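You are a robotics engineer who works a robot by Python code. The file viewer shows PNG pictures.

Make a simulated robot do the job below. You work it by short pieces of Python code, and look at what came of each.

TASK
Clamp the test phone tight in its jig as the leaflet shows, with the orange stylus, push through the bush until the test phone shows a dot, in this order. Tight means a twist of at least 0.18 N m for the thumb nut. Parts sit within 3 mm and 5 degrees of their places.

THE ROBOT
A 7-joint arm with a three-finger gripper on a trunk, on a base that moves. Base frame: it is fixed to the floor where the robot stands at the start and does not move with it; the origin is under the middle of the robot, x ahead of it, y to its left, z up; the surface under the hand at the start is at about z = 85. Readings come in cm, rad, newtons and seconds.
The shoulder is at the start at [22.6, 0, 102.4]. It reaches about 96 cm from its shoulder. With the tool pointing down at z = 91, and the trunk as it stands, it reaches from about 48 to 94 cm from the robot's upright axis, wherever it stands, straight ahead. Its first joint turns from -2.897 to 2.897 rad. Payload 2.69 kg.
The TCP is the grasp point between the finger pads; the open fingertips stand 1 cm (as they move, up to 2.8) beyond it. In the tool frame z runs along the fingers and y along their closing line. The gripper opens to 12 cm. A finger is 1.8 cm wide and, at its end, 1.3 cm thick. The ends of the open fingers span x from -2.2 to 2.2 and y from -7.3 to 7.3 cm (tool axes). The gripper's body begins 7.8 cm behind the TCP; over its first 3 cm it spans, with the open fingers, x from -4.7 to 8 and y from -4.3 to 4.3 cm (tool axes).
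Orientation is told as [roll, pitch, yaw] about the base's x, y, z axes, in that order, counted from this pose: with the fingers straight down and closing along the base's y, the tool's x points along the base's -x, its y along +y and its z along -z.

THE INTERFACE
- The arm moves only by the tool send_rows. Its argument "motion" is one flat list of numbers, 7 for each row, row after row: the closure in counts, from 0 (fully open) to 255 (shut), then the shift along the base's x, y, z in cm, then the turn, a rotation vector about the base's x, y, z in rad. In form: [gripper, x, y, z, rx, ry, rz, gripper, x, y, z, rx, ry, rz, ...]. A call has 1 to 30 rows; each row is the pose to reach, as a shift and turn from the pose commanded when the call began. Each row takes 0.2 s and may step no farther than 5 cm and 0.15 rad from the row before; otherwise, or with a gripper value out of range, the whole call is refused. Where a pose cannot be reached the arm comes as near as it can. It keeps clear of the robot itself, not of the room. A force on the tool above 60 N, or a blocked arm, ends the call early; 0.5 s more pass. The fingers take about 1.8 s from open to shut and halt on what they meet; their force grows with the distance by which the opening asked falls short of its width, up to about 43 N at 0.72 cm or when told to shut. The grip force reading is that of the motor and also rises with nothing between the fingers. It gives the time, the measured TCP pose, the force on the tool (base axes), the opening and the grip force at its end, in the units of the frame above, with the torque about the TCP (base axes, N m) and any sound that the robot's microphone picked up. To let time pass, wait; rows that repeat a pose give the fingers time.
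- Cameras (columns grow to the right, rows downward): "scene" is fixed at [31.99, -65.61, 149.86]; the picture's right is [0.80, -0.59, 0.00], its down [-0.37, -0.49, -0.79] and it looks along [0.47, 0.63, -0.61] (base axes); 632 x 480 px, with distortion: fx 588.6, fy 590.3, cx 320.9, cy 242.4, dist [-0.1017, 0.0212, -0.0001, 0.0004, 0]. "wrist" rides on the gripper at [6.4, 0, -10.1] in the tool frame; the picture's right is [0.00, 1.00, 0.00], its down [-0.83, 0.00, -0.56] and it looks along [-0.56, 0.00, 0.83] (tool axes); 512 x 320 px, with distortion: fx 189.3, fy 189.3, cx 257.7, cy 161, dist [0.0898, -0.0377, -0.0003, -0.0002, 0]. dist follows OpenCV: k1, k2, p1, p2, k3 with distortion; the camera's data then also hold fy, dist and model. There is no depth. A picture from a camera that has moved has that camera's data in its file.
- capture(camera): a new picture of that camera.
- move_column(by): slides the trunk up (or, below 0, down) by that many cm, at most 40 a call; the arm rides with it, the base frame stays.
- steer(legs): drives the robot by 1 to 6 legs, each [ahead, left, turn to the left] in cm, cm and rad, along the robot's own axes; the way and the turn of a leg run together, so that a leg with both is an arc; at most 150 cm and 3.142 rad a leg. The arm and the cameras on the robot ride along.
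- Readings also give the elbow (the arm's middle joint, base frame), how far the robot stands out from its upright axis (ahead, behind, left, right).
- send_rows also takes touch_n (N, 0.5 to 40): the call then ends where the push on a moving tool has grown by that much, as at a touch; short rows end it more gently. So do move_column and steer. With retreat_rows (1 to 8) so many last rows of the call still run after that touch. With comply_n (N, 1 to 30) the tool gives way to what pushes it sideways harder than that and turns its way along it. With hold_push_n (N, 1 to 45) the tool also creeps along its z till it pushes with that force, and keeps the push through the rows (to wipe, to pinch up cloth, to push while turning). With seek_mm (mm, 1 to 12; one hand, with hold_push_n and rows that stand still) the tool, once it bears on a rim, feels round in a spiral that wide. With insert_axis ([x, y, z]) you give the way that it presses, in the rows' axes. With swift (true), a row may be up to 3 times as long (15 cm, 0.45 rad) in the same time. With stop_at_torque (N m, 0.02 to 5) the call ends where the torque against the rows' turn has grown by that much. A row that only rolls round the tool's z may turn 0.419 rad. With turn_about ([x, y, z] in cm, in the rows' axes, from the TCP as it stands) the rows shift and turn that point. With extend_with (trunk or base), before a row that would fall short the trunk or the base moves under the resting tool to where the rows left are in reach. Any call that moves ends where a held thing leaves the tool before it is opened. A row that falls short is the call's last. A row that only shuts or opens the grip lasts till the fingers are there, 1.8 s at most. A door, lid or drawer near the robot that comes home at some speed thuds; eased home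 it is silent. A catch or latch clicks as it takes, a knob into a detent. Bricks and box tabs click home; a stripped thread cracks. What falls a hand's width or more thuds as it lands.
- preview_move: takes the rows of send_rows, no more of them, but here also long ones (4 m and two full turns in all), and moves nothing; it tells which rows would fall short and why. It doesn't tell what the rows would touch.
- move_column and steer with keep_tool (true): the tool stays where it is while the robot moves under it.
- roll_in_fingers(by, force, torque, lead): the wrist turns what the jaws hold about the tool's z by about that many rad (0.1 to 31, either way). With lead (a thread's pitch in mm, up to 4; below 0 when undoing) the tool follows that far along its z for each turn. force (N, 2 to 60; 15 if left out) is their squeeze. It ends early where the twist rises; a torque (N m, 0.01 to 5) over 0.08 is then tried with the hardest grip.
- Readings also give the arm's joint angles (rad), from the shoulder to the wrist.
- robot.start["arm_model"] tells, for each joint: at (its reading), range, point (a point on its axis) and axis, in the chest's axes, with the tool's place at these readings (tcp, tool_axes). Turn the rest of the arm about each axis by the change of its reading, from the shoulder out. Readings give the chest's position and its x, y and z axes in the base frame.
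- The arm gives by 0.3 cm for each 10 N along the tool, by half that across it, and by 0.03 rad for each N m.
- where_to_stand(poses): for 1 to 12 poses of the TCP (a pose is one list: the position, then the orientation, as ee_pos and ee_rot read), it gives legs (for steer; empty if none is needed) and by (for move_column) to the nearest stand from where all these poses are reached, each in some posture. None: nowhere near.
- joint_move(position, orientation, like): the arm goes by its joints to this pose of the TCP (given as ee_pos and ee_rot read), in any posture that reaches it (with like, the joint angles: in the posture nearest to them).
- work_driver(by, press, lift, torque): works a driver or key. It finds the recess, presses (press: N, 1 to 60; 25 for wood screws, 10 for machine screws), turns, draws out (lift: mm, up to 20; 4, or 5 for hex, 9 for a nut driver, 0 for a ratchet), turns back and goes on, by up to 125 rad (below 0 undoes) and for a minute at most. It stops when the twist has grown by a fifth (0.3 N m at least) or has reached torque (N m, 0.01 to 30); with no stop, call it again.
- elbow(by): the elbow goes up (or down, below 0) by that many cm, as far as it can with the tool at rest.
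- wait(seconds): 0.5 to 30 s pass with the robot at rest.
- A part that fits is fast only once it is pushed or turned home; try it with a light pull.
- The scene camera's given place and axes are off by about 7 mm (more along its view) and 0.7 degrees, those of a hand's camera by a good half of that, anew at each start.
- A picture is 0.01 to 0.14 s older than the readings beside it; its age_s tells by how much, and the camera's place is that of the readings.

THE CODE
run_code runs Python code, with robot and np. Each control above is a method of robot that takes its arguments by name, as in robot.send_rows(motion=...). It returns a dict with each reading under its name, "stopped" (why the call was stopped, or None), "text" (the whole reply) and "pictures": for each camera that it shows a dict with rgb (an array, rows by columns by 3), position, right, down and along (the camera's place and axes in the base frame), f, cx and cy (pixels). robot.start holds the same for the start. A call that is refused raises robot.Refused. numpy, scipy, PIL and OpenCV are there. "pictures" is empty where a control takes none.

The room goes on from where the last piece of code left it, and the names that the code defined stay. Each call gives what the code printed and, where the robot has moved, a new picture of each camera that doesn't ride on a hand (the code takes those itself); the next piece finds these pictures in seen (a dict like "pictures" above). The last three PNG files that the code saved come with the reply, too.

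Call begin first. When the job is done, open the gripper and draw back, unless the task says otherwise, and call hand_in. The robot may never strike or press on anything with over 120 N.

Request:
begin()

```text
The code runs in /workdir/runs/start0.
t: 0.0
ee_pos: [57.83, 24.8, 109.36]
ee_rot: [0.0, 0.001, 0.001]
contact_force: [-0.1, 0.6, -0.5]
torque: [0.0, 0.01, -0.02]
width: 12.0
grip_force: 0.0
joint angles: [-1.557, 1.95, 1.072, 1.702, -2.051, -1.974, -0.342]
elbow: [26.19, 32.79, 117.09]
trunk travel left (down, up): [-60.1, 1.2]
robot x, y, heading: [0.19, 0.02, 0.005]
stands out: [62.5, 30.6, 39.8, 30.6]
chest position: [12.54, -0.01, 102.4]
chest axes: [[1.0, 0.0, 0.0], [0.0, 1.0, 0.0], [0.0, 0.0, 1.0]]
at 0 s; pictures: scene
```

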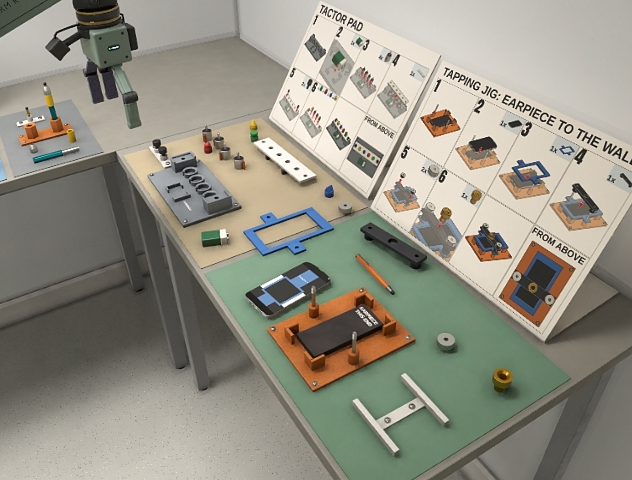

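```python
from PIL import Image
import cv2, json
print(robot.start.keys())
print(robot.start['arm_model'])
p=robot.start['pictures']['scene']
print({k:v for k,v in p.items() if k!='rgb'})
im=Image.fromarray(p['rgb'])
im.crop((370,50,632,350)).resize((262*4,300*4),Image.LANCZOS).save('leaf.png')
im.crop((220,180,560,470)).resize((340*4,290*4),Image.LANCZOS).save('work.png')
r=robot.capture(camera='wrist')
print(r['text'])
w=r['pictures']['wrist']
print({k:v for k,v in w.items() if k!='rgb'})
Image.fromarray(w['rgb']).resize((1024,640),Image.LANCZOS).save('w.png')
```

```text
dict_keys(['stopped', 'text', 't', 'ee_pos', 'ee_rot', 'contact_force', 'torque', 'width', 'grip_force', 'joint angles', 'elbow', 'trunk travel left (down, up)', 'robot x, y, heading', 'stands out', 'chest position', 'chest axes', 'pictures', 'arm_model'])
{'at': [-1.55648, 1.94971, 1.07216, 1.70135, -2.05129, -1.97397, -0.34296], 'range': [[-2.86234, 2.86234], [-1.15192, 2.16421], [-2.56563, 2.56563], [0.03491, 2.56563], [-2.86234, 2.86234], [-2.00713, 2.00713], [-3.00197, 3.00197]], 'point': [[10.0, 0.0, 10.0], [10.0, 0.0, 0.0], [10.14, 10.03, 3.99], [13.57, 32.77, 14.88], [24.0, 32.38, 20.9], [45.21, 24.82, 30.51], [45.21, 24.82, 23.51]], 'axis': [[0.0, 0.0, -1.0], [0.9999, -0.0144, 0.0], [0.0133, 0.929, 0.3699], [0.4829, 0.3179, -0.8159], [0.8664, -0.3088, 0.3924], [-0.336, -0.9419, 0.0007], [-0.0002, -0.0006, -1.0]], 'slides': [False, False, False, False, False, False, False], 'tcp': [45.2, 24.8, 6.97], 'tool_axes': [[-1.0, -0.0002, 0.0002], [-0.0002, 1.0, -0.0006], [-0.0002, -0.0006, -1.0]]}
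{'position': array([ 31.99, -65.61, 149.86]), 'right': array([ 0.8044, -0.5941,  0.    ]), 'down': array([-0.3652, -0.4944, -0.7888]), 'along': array([ 0.4687,  0.6345, -0.6146]), 'f': 588.6, 'cx': 320.9, 'cy': 242.4, 'fy': 590.3, 'dist': array([-1.017e-01,  2.120e-02, -1.000e-04,  4.000e-04,  0.000e+00]), 'model': 'radial', 'age_s': 0.093}
taken
{'position': array([ 51.29,  24.73, 119.58]), 'right': array([-3.6e-03,  1.0e+00, -3.0e-04]), 'down': array([0.8308, 0.0031, 0.5566]), 'along': array([ 0.5566,  0.0017, -0.8308]), 'f': 189.3, 'cx': 257.7, 'cy': 161.0, 'fy': 189.3, 'dist': array([ 0.0898, -0.0377, -0.0003, -0.0002,  0.    ]), 'model': 'radial', 'age_s': 0.026}
at 0 s; pictures: leaf.png, work.png, w.png
```

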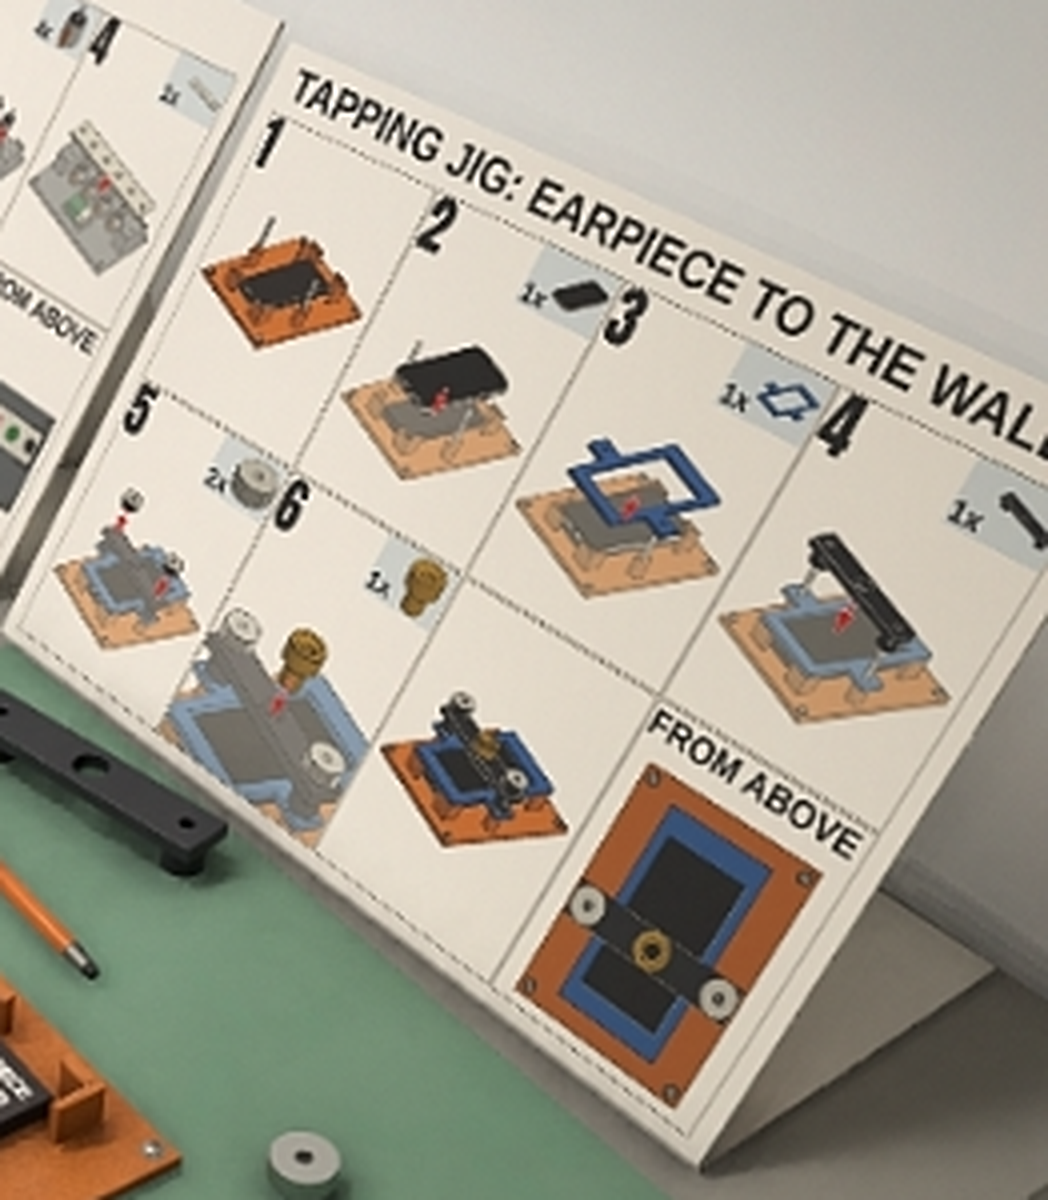

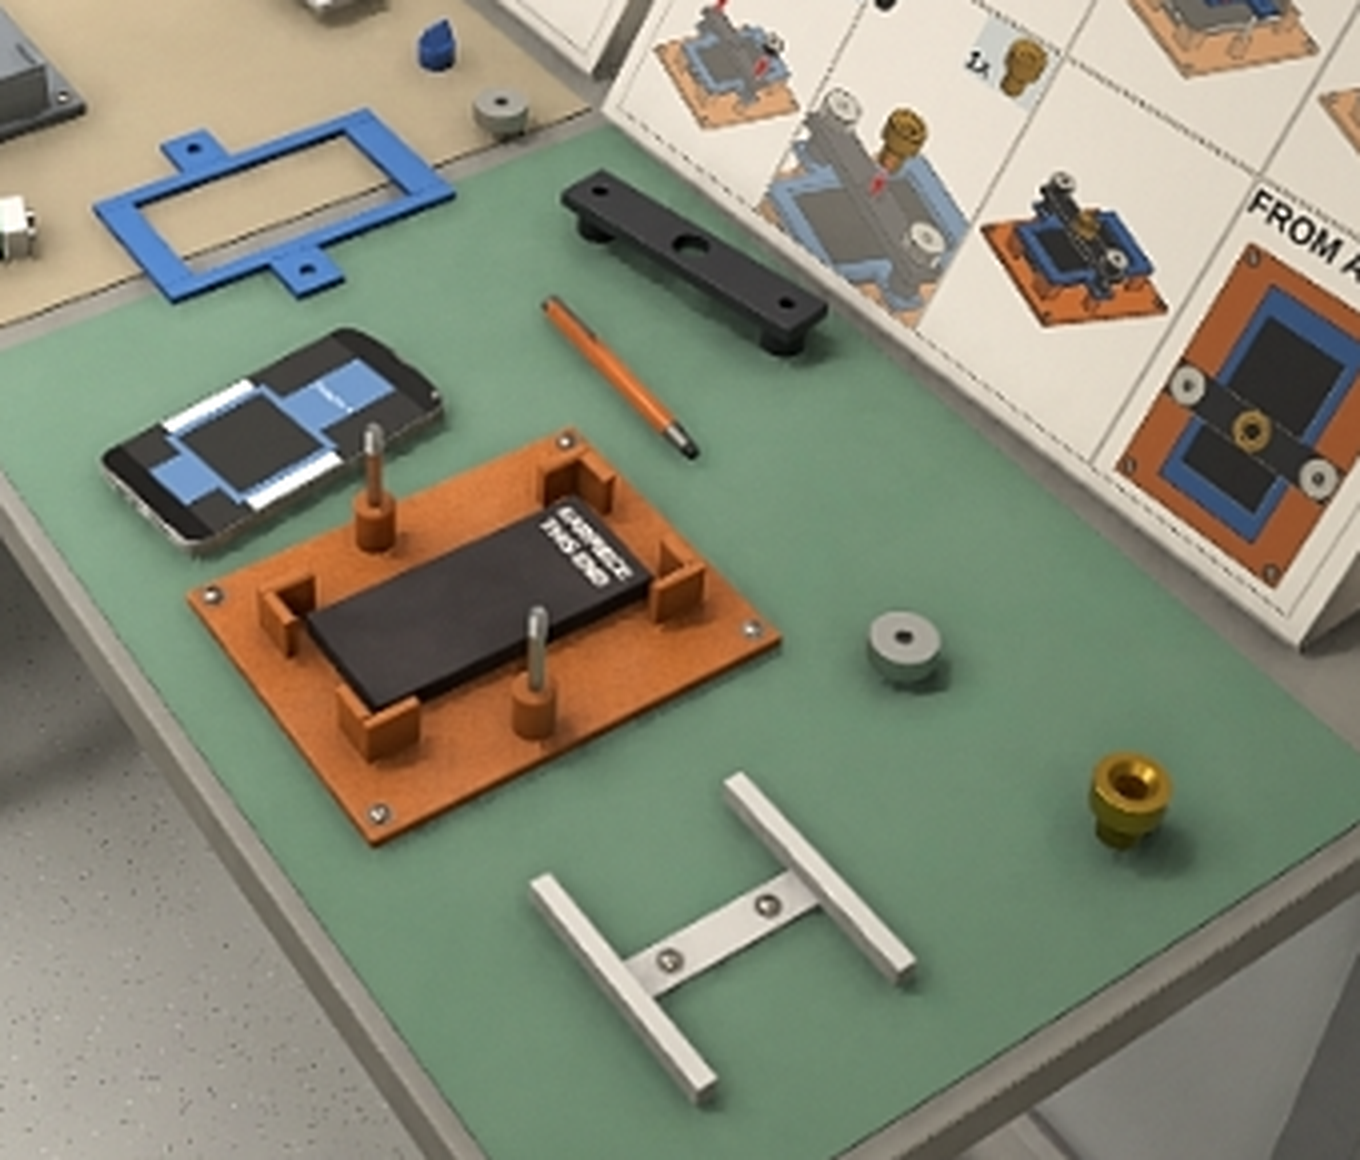

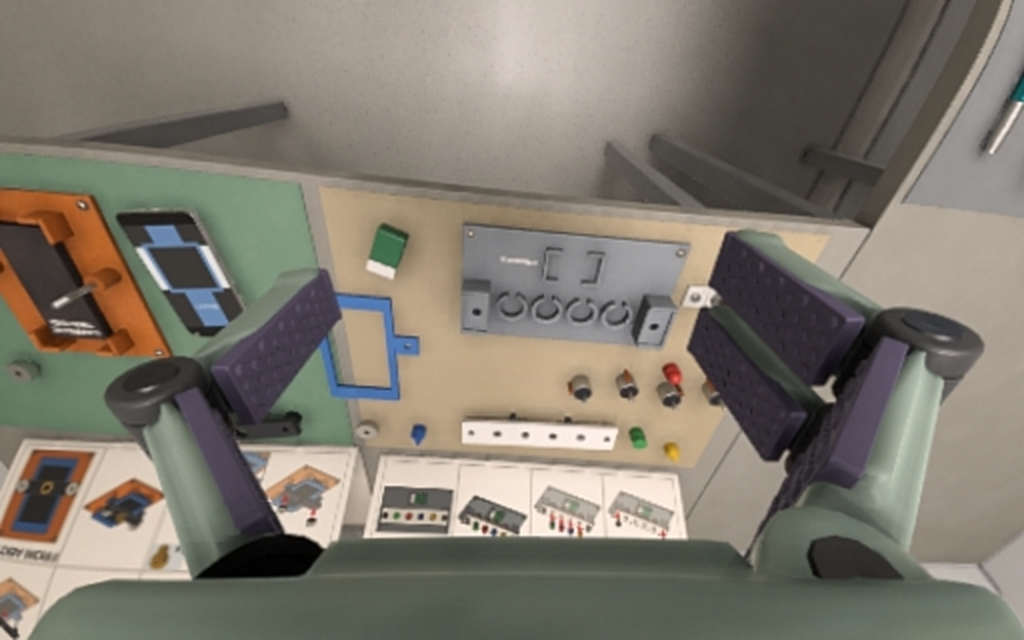

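```python
from scipy.spatial.transform import Rotation as Rot
def ray(p,u,v):
    K=np.array([[p['f'],0,p['cx']],[0,p.get('fy',p['f']),p['cy']],[0,0,1.]])
    n=cv2.undistortPointsIter(np.array([[[u,v]]],float),K,np.array(p['dist'],float),None,None,(cv2.TERM_CRITERIA_COUNT|cv2.TERM_CRITERIA_EPS,50,1e-9))[0,0]
    d=n[0]*np.array(p['right'])+n[1]*np.array(p['down'])+np.array(p['along'])
    return np.array(p['position'],float),d/np.linalg.norm(d)
def onz(p,u,v,z):
    o,d=ray(p,u,v); return o+d*(z-o[2])/d[2]
def proj(p,P):
    P=np.atleast_2d(np.array(P,float))-np.array(p['position'])
    x=P@np.array(p['right']);y=P@np.array(p['down']);z=P@np.array(p['along'])
    x=x/z;y=y/z;k1,k2,p1,p2,k3=p['dist'];r2=x*x+y*y
    s=1+k1*r2+k2*r2*r2+k3*r2**3
    xd=x*s+2*p1*x*y+p2*(r2+2*x*x);yd=y*s+p1*(r2+2*y*y)+2*p2*x*y
    return np.stack([p['f']*xd+p['cx'],p.get('fy',p['f'])*yd+p['cy']],1)
def tri(obs):
    A=np.zeros((3,3));b=np.zeros(3);rs=[]
    for p,u,v in obs:
        o,d=ray(p,u,v);M=np.eye(3)-np.outer(d,d);A+=M;b+=M@o;rs.append((o,M))
    X=np.linalg.solve(A,b)
    return X,[round(float(np.linalg.norm(M@(X-o))),3) for o,M in rs]
S0=robot.start['pictures']['scene']
np.set_printoptions(precision=3,suppress=True)
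def wk(u,v): return (220+(u+.5)/4-.5,180+(v+.5)/4-.5)
for n,(u,v,z) in dict(jigNL=(188,597,85.5),jigNR=(375,842,85.5),jigFR=(781,638,85.5),jigFL=(574,428,85.5),stud1=(375,540,85.5),stud2=(534,728,85.5),phoneNL=(98,458,86),phoneNR=(188,548,86),phoneFR=(447,402,86),phoneFL=(350,322,86),frameh1=(193,148,85.4),frameh2=(307,270,85.4),br1=(600,190,87),br2=(787,302,87),sty1=(549,302,85.5),sty2=(692,453,85.5),nut1=(904,637,86.5),nut2=(501,101,86.5),bush=(1131,783,88),H1=(541,882,86),H2=(705,1085,86),H3=(735,778,86),H4=(905,966,86)).items():
    print(n,onz(S0,*wk(u,v),z))
print(onz(S0,522,342,85),onz(S0,370,207,85),onz(S0,118,150,85),onz(S0,335,478,85))
```

```text
jigNL [ 61.998 -11.269  85.5  ]
jigNR [ 60.981 -24.647  85.5  ]
jigFR [ 78.465 -26.043  85.5  ]
jigFL [ 79.663 -12.617  85.5  ]
stud1 [ 69.419 -12.99   85.5  ]
stud2 [ 68.45 -23.94  85.5 ]
phoneNL [62.935 -3.163 86.   ]
phoneNR [63.139 -9.526 86.   ]
phoneFR [76.13  -8.733 86.   ]
phoneFL [75.902 -2.223 86.   ]
frameh1 [77.782 13.247 85.4  ]
frameh2 [76.864  2.42  85.4  ]
br1 [89.625 -2.336 87.   ]
br2 [ 90.866 -13.144  87.   ]
sty1 [83.959 -5.743 85.5  ]
sty2 [ 82.523 -16.591  85.5  ]
nut1 [ 81.374 -29.325  86.5  ]
nut2 [90.891  6.428 86.5  ]
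bush [ 81.548 -39.492  88.   ]
H1 [ 64.201 -29.56   86.   ]
H2 [ 63.432 -38.519  86.   ]
H3 [ 72.322 -30.16   86.   ]
H4 [ 71.473 -39.161  86.   ]
[ 91.255 -35.854  85.   ] [95.768  4.661 85.   ] [64.496 56.472 85.   ] [ 55.588 -36.501  85.   ]
at 0 s; pictures: none, as the robot has not moved
```

```python
R0=np.diag([-1.,1,-1])
class G: pass
g=G(); g.last=robot.start; g.grip=0; g.pics={}; g.n=0
def upd(r):
    if 'ee_pos' in r: g.last=r
    return r
def pos(): return np.array(g.last['ee_pos'],float)
def rot(): return Rot.from_euler('xyz',g.last['ee_rot'])
def E(r=0,p=0,y=0): return Rot.from_euler('xyz',[r,p,y])
def show(r=None):
    r=r or g.last
    print('t',r.get('t'),'pos',r.get('ee_pos'),'rot',r.get('ee_rot'),'F',r.get('contact_force'),'T',r.get('torque'),'w',r.get('width'),'gf',r.get('grip_force'),'stop',r.get('stopped'))
def rows_to(P=None,R=None,grip=None,step=3.0,astep=0.12,hold=1):
    grip=g.grip if grip is None else grip
    d=np.zeros(3) if P is None else np.array(P,float)-pos()
    rv=np.zeros(3) if R is None else (R*rot().inv()).as_rotvec()
    n=int(max(1,np.ceil(np.linalg.norm(d)/step),np.ceil(np.linalg.norm(rv)/astep)))
    rows=[[grip,*(d*k/n),*(rv*k/n)] for k in range(1,n+1)]
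    rows+= [rows[-1]]*hold
    return rows
def send(rows,**kw):
    r=robot.send_rows(motion=[float(x) for row in rows for x in row],**kw); g.grip=rows[-1][0]
    return upd(r)
def go(P=None,R=None,grip=None,step=3.0,astep=0.12,hold=1,v=True,**kw):
    rows=rows_to(P,R,grip,step,astep,hold)
    while len(rows)>30:
        r=send(rows[:25],**kw)
        if r['stopped']: show(r); return r
        rows=rows_to(P,R,grip,step,astep,hold)
    r=send(rows,**kw)
    if v: show(r)
    return r
def prev(P=None,R=None):
    rows=rows_to(P,R,None,4.5,0.14,0)[:30]
    print(robot.preview_move(motion=[float(x) for row in rows for x in row])['text'])
def cap(name=None,cam='wrist',scale=2,save=True):
    r=robot.capture(camera=cam); p=dict(r['pictures'][cam])
    p['ee_pos']=pos(); p['ee_R']=rot().as_matrix()@R0
    g.n+=1; name=name or f'c{g.n}'; g.pics[name]=p
    if save: Image.fromarray(p['rgb']).resize((int(p['rgb'].shape[1]*scale),int(p['rgb'].shape[0]*scale)),Image.BICUBIC).save(name+'.png')
    return p
prev([66,-10,104],E())
r=go([66,-10,104],E())
print(r['text'])
cap('a1',scale=3)
```

```text
every row is in reach
t 3.2 pos [66.18, -9.9, 104.0] rot [0.0, 0.001, 0.003] F [-0.6, 0.4, 0.3] T [-0.03, 0.0, 0.01] w 12.0 gf 0.2 stop None
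t: 3.2
ee_pos: [66.18, -9.9, 104.0]
ee_rot: [0.0, 0.001, 0.003]
contact_force: [-0.6, 0.4, 0.3]
torque: [-0.03, 0.0, 0.01]
width: 12.0
grip_force: 0.2
joint angles: [-0.764, 1.99, 1.237, 1.765, -2.056, -1.789, -1.127]
elbow: [48.21, 20.13, 118.0]
joints allow a turn about the tool's z of: [4.189, -1.92]
trunk travel left (down, up): [-60.1, 1.2]
robot x, y, heading: [0.19, 0.02, 0.005]
stands out: [70.9, 30.6, 30.6, 30.6]
chest position: [12.59, 0.09, 102.49]
chest axes: [[1.0, 0.0001, 0.0003], [-0.0001, 1.0, -0.0002], [-0.0003, 0.0002, 1.0]]
at 3 s; pictures: scene, a1.png
```

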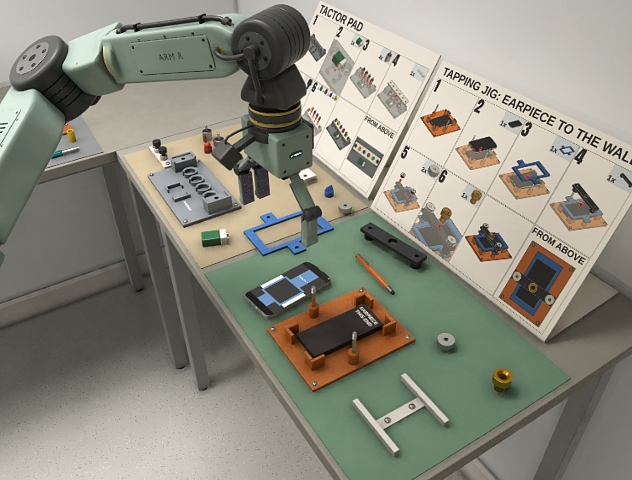

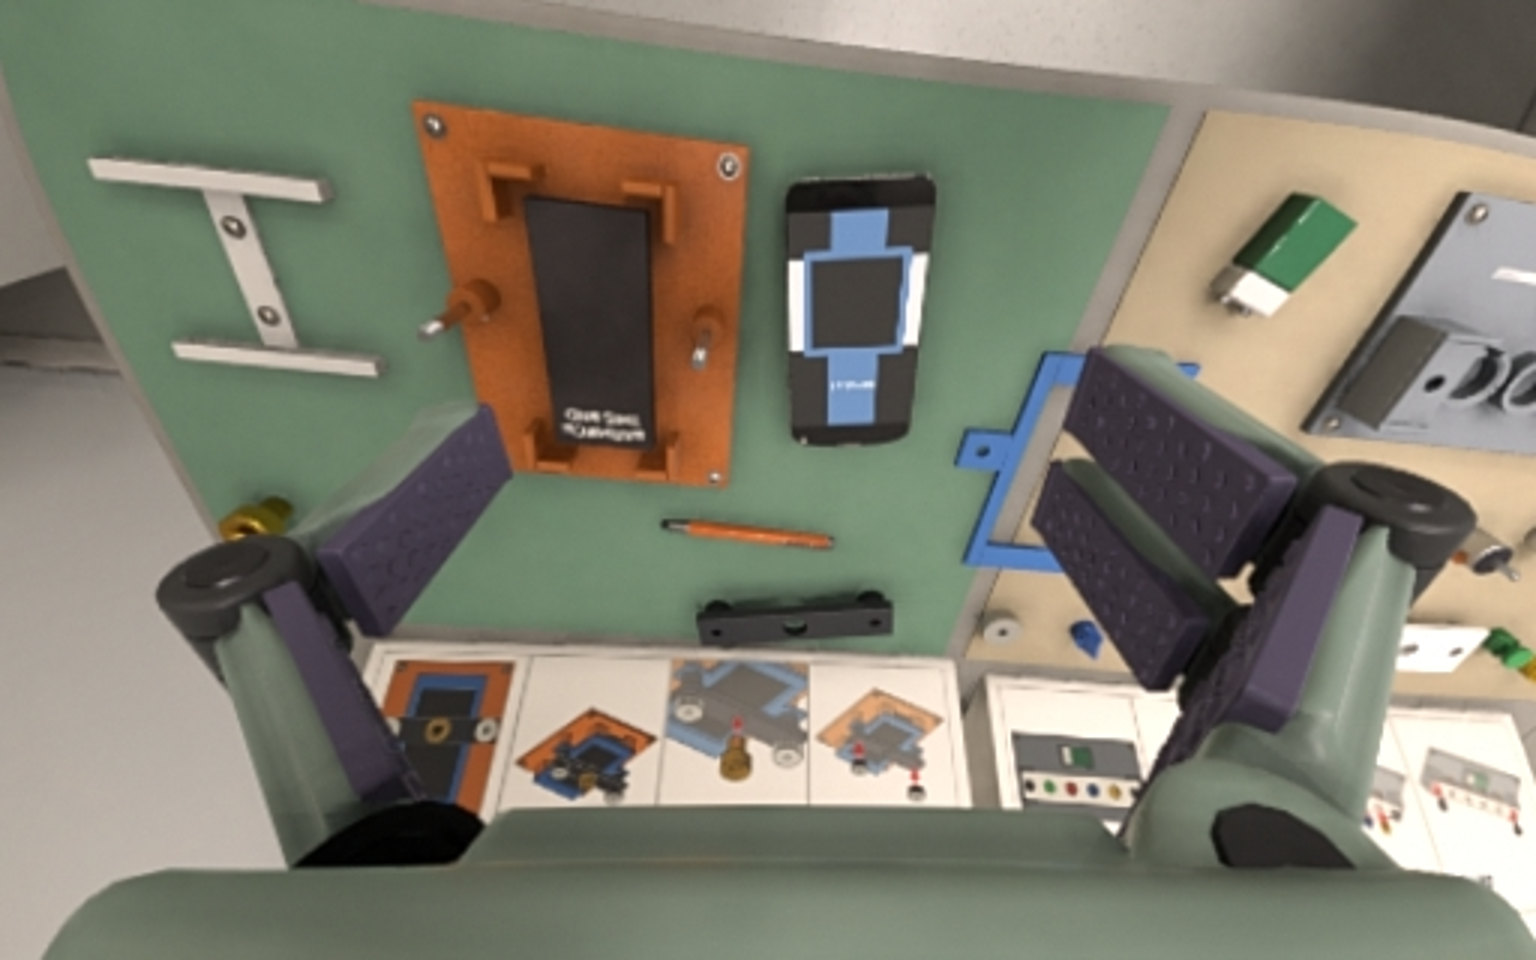

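```python
go([74,-6,95],E()); cap('a2',scale=3)
go([74,-6,97],E(),v=False)
go([72,-18.5,96],E()); cap('a3',scale=3)
go([80,-18.5,100],E()); cap('a4',scale=3)
```

```text
t 4.9 pos [73.92, -5.83, 95.03] rot [0.0, 0.003, 0.001] F [0.0, -0.1, -0.9] T [0.03, -0.02, 0.01] w 12.0 gf 0.0 stop None
t 7.0 pos [72.2, -18.69, 96.26] rot [0.001, -0.001, 0.001] F [0.4, -0.5, -0.5] T [0.05, 0.0, 0.04] w 12.0 gf 0.1 stop None
t 8.1 pos [79.54, -18.33, 100.0] rot [-0.003, 0.002, 0.003] F [0.4, -0.2, 0.5] T [0.02, -0.03, -0.03] w 12.0 gf 0.1 stop None
at 8 s; pictures: scene, a2.png, a3.png, a4.png
```

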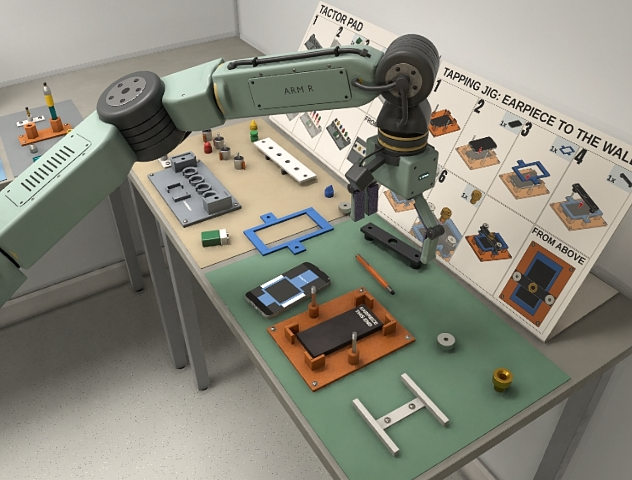

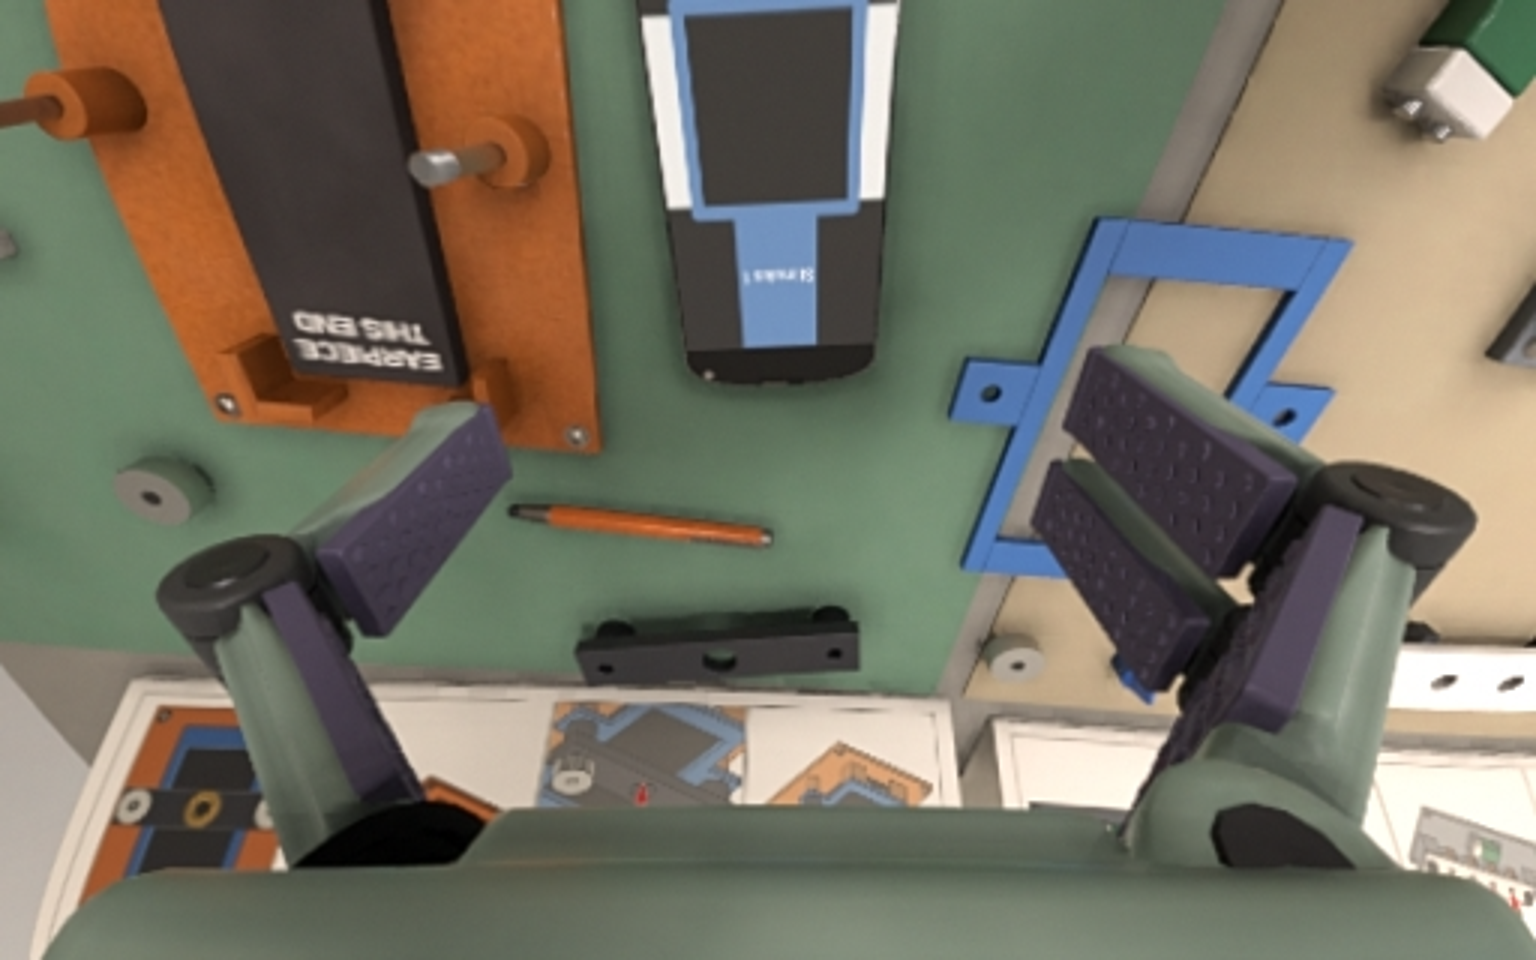

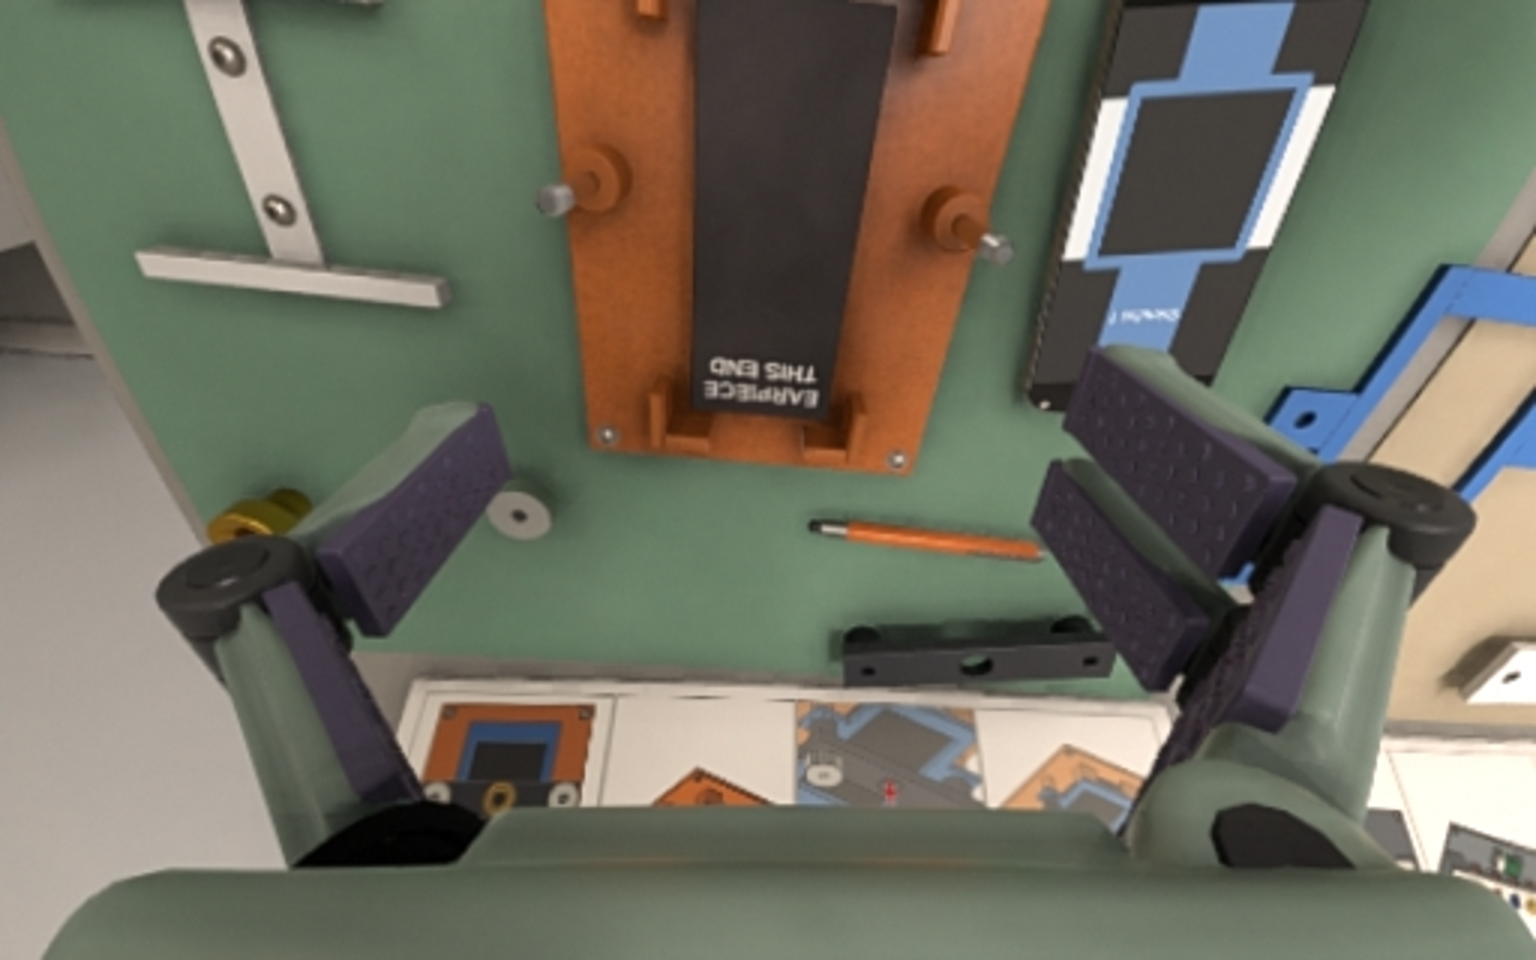

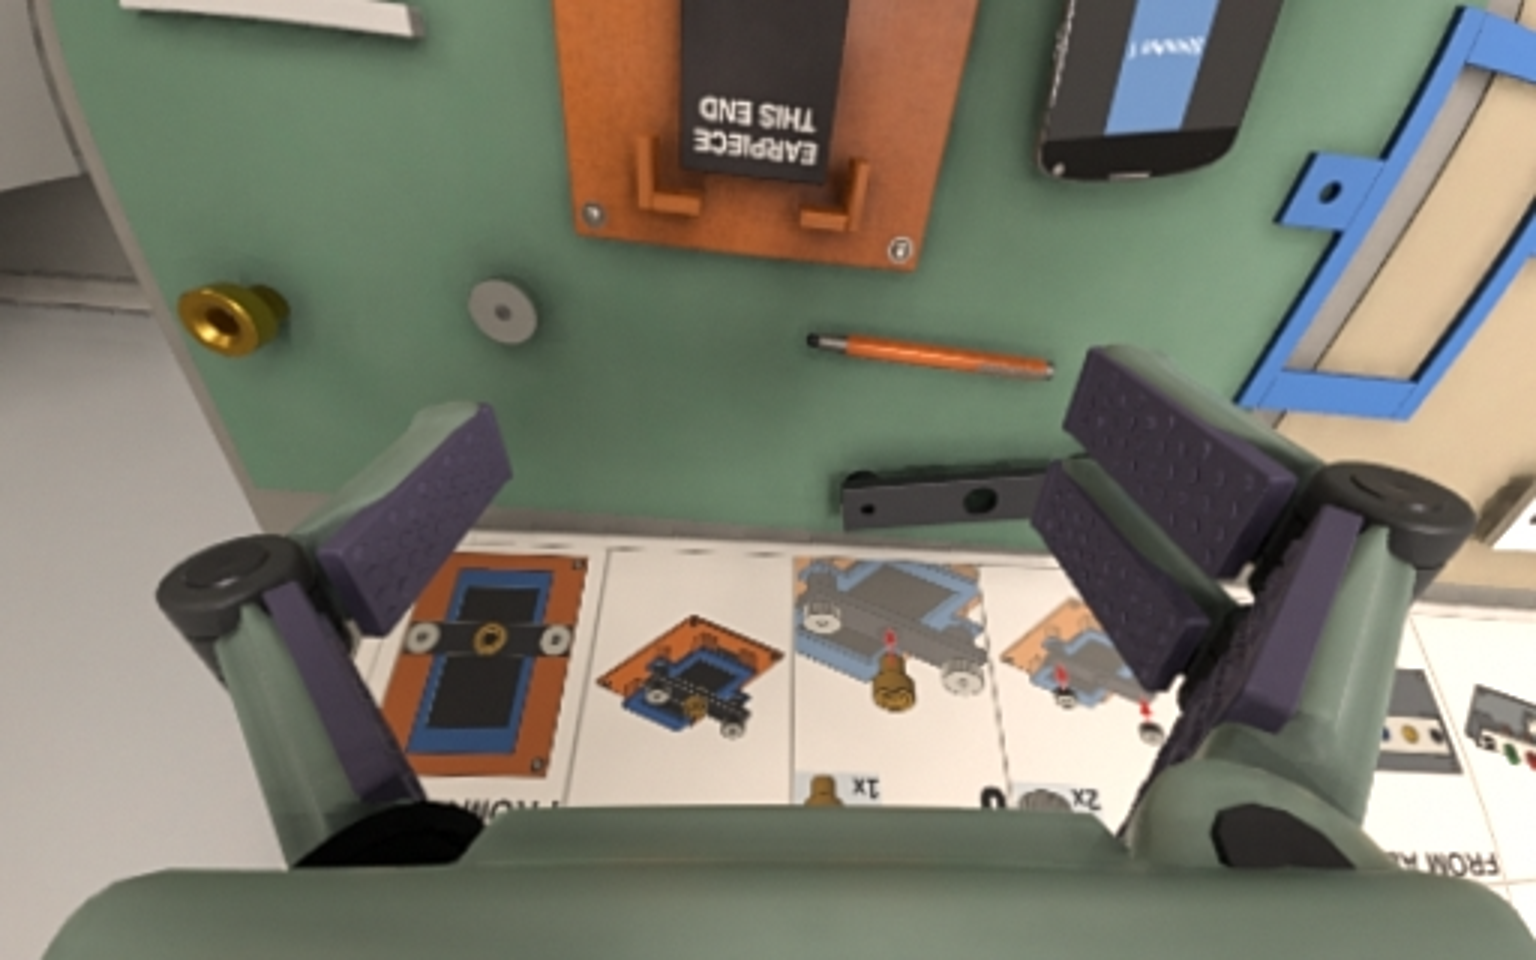

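```python
go([67,-18.5,98],E(),hold=3); r=upd(robot.wait(seconds=0.5)); show(); cap('a5',scale=3)
prev([70,-22,99],E(y=1.5)); prev([70,-14,99],E(y=-1.5))
go([70,-22,99],E(y=1.5),hold=3); print(g.last['text']); cap('a6',scale=3)
go([70,-18,99],E(y=0),hold=0)
go([70,-14,99],E(y=-1.5),hold=3); print(g.last['text']); cap('a7',scale=3)
```

```text
t 9.8 pos [67.21, -18.45, 97.84] rot [-0.001, -0.004, -0.001] F [-0.5, -0.4, -0.2] T [-0.01, 0.02, 0.0] w 12.0 gf 0.1 stop None
t 10.3 pos [67.22, -18.46, 97.84] rot [-0.001, -0.004, -0.001] F [-0.1, 0.6, -0.2] T [0.01, 0.01, -0.03] w 12.0 gf 0.0 stop None
every row is in reach
every row is in reach
t 13.6 pos [70.19, -22.36, 99.18] rot [0.006, -0.001, 1.509] F [-0.1, 0.5, -0.3] T [0.0, 0.01, 0.0] w 12.0 gf 0.0 stop None
t: 13.6
ee_pos: [70.19, -22.36, 99.18]
ee_rot: [0.006, -0.001, 1.509]
contact_force: [-0.1, 0.5, -0.3]
mean force: [-0.26, 0.21, -0.15]
torque: [0.0, 0.01, 0.0]
width: 12.0
grip_force: 0.0
joint angles: [-0.403, 1.99, 1.463, 1.55, -1.997, -1.679, -2.7]
elbow: [54.22, 9.61, 117.49]
joints allow a turn about the tool's z of: [5.76, -0.349]
trunk travel left (down, up): [-60.1, 1.2]
robot x, y, heading: [0.19, 0.02, 0.005]
stands out: [78.3, 30.6, 30.6, 31.0]
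chest position: [12.56, 0.0, 102.39]
chest axes: [[1.0, 0.0, 0.0], [0.0, 1.0, 0.0], [0.0, 0.0, 1.0]]
t 16.6 pos [69.95, -17.99, 98.86] rot [-0.005, -0.004, -0.005] F [0.3, -0.5, 0.0] T [0.02, 0.03, -0.04] w 12.0 gf 0.0 stop None
t 19.9 pos [69.84, -14.0, 99.08] rot [-0.002, 0.003, -1.496] F [0.4, 0.4, 0.6] T [-0.01, 0.02, 0.03] w 12.0 gf 0.1 stop None
t: 19.9
ee_pos: [69.84, -14.0, 99.08]
ee_rot: [-0.002, 0.003, -1.496]
contact_force: [0.4, 0.4, 0.6]
mean force: [-0.04, 0.34, 0.24]
torque: [-0.01, 0.02, 0.03]
width: 12.0
grip_force: 0.1
joint angles: [-0.597, 1.845, 1.293, 1.681, -1.883, -1.808, 0.339]
elbow: [52.88, 16.65, 113.3]
joints allow a turn about the tool's z of: [2.618, -3.491]
trunk travel left (down, up): [-60.1, 1.2]
robot x, y, heading: [0.19, 0.02, 0.005]
stands out: [78.2, 30.6, 30.6, 30.6]
chest position: [12.61, 0.09, 102.44]
chest axes: [[1.0, 0.0, 0.0], [0.0, 1.0, 0.0], [0.0, 0.0, 1.0]]
at 20 s; pictures: scene, a5.png, a6.png, a7.png
```

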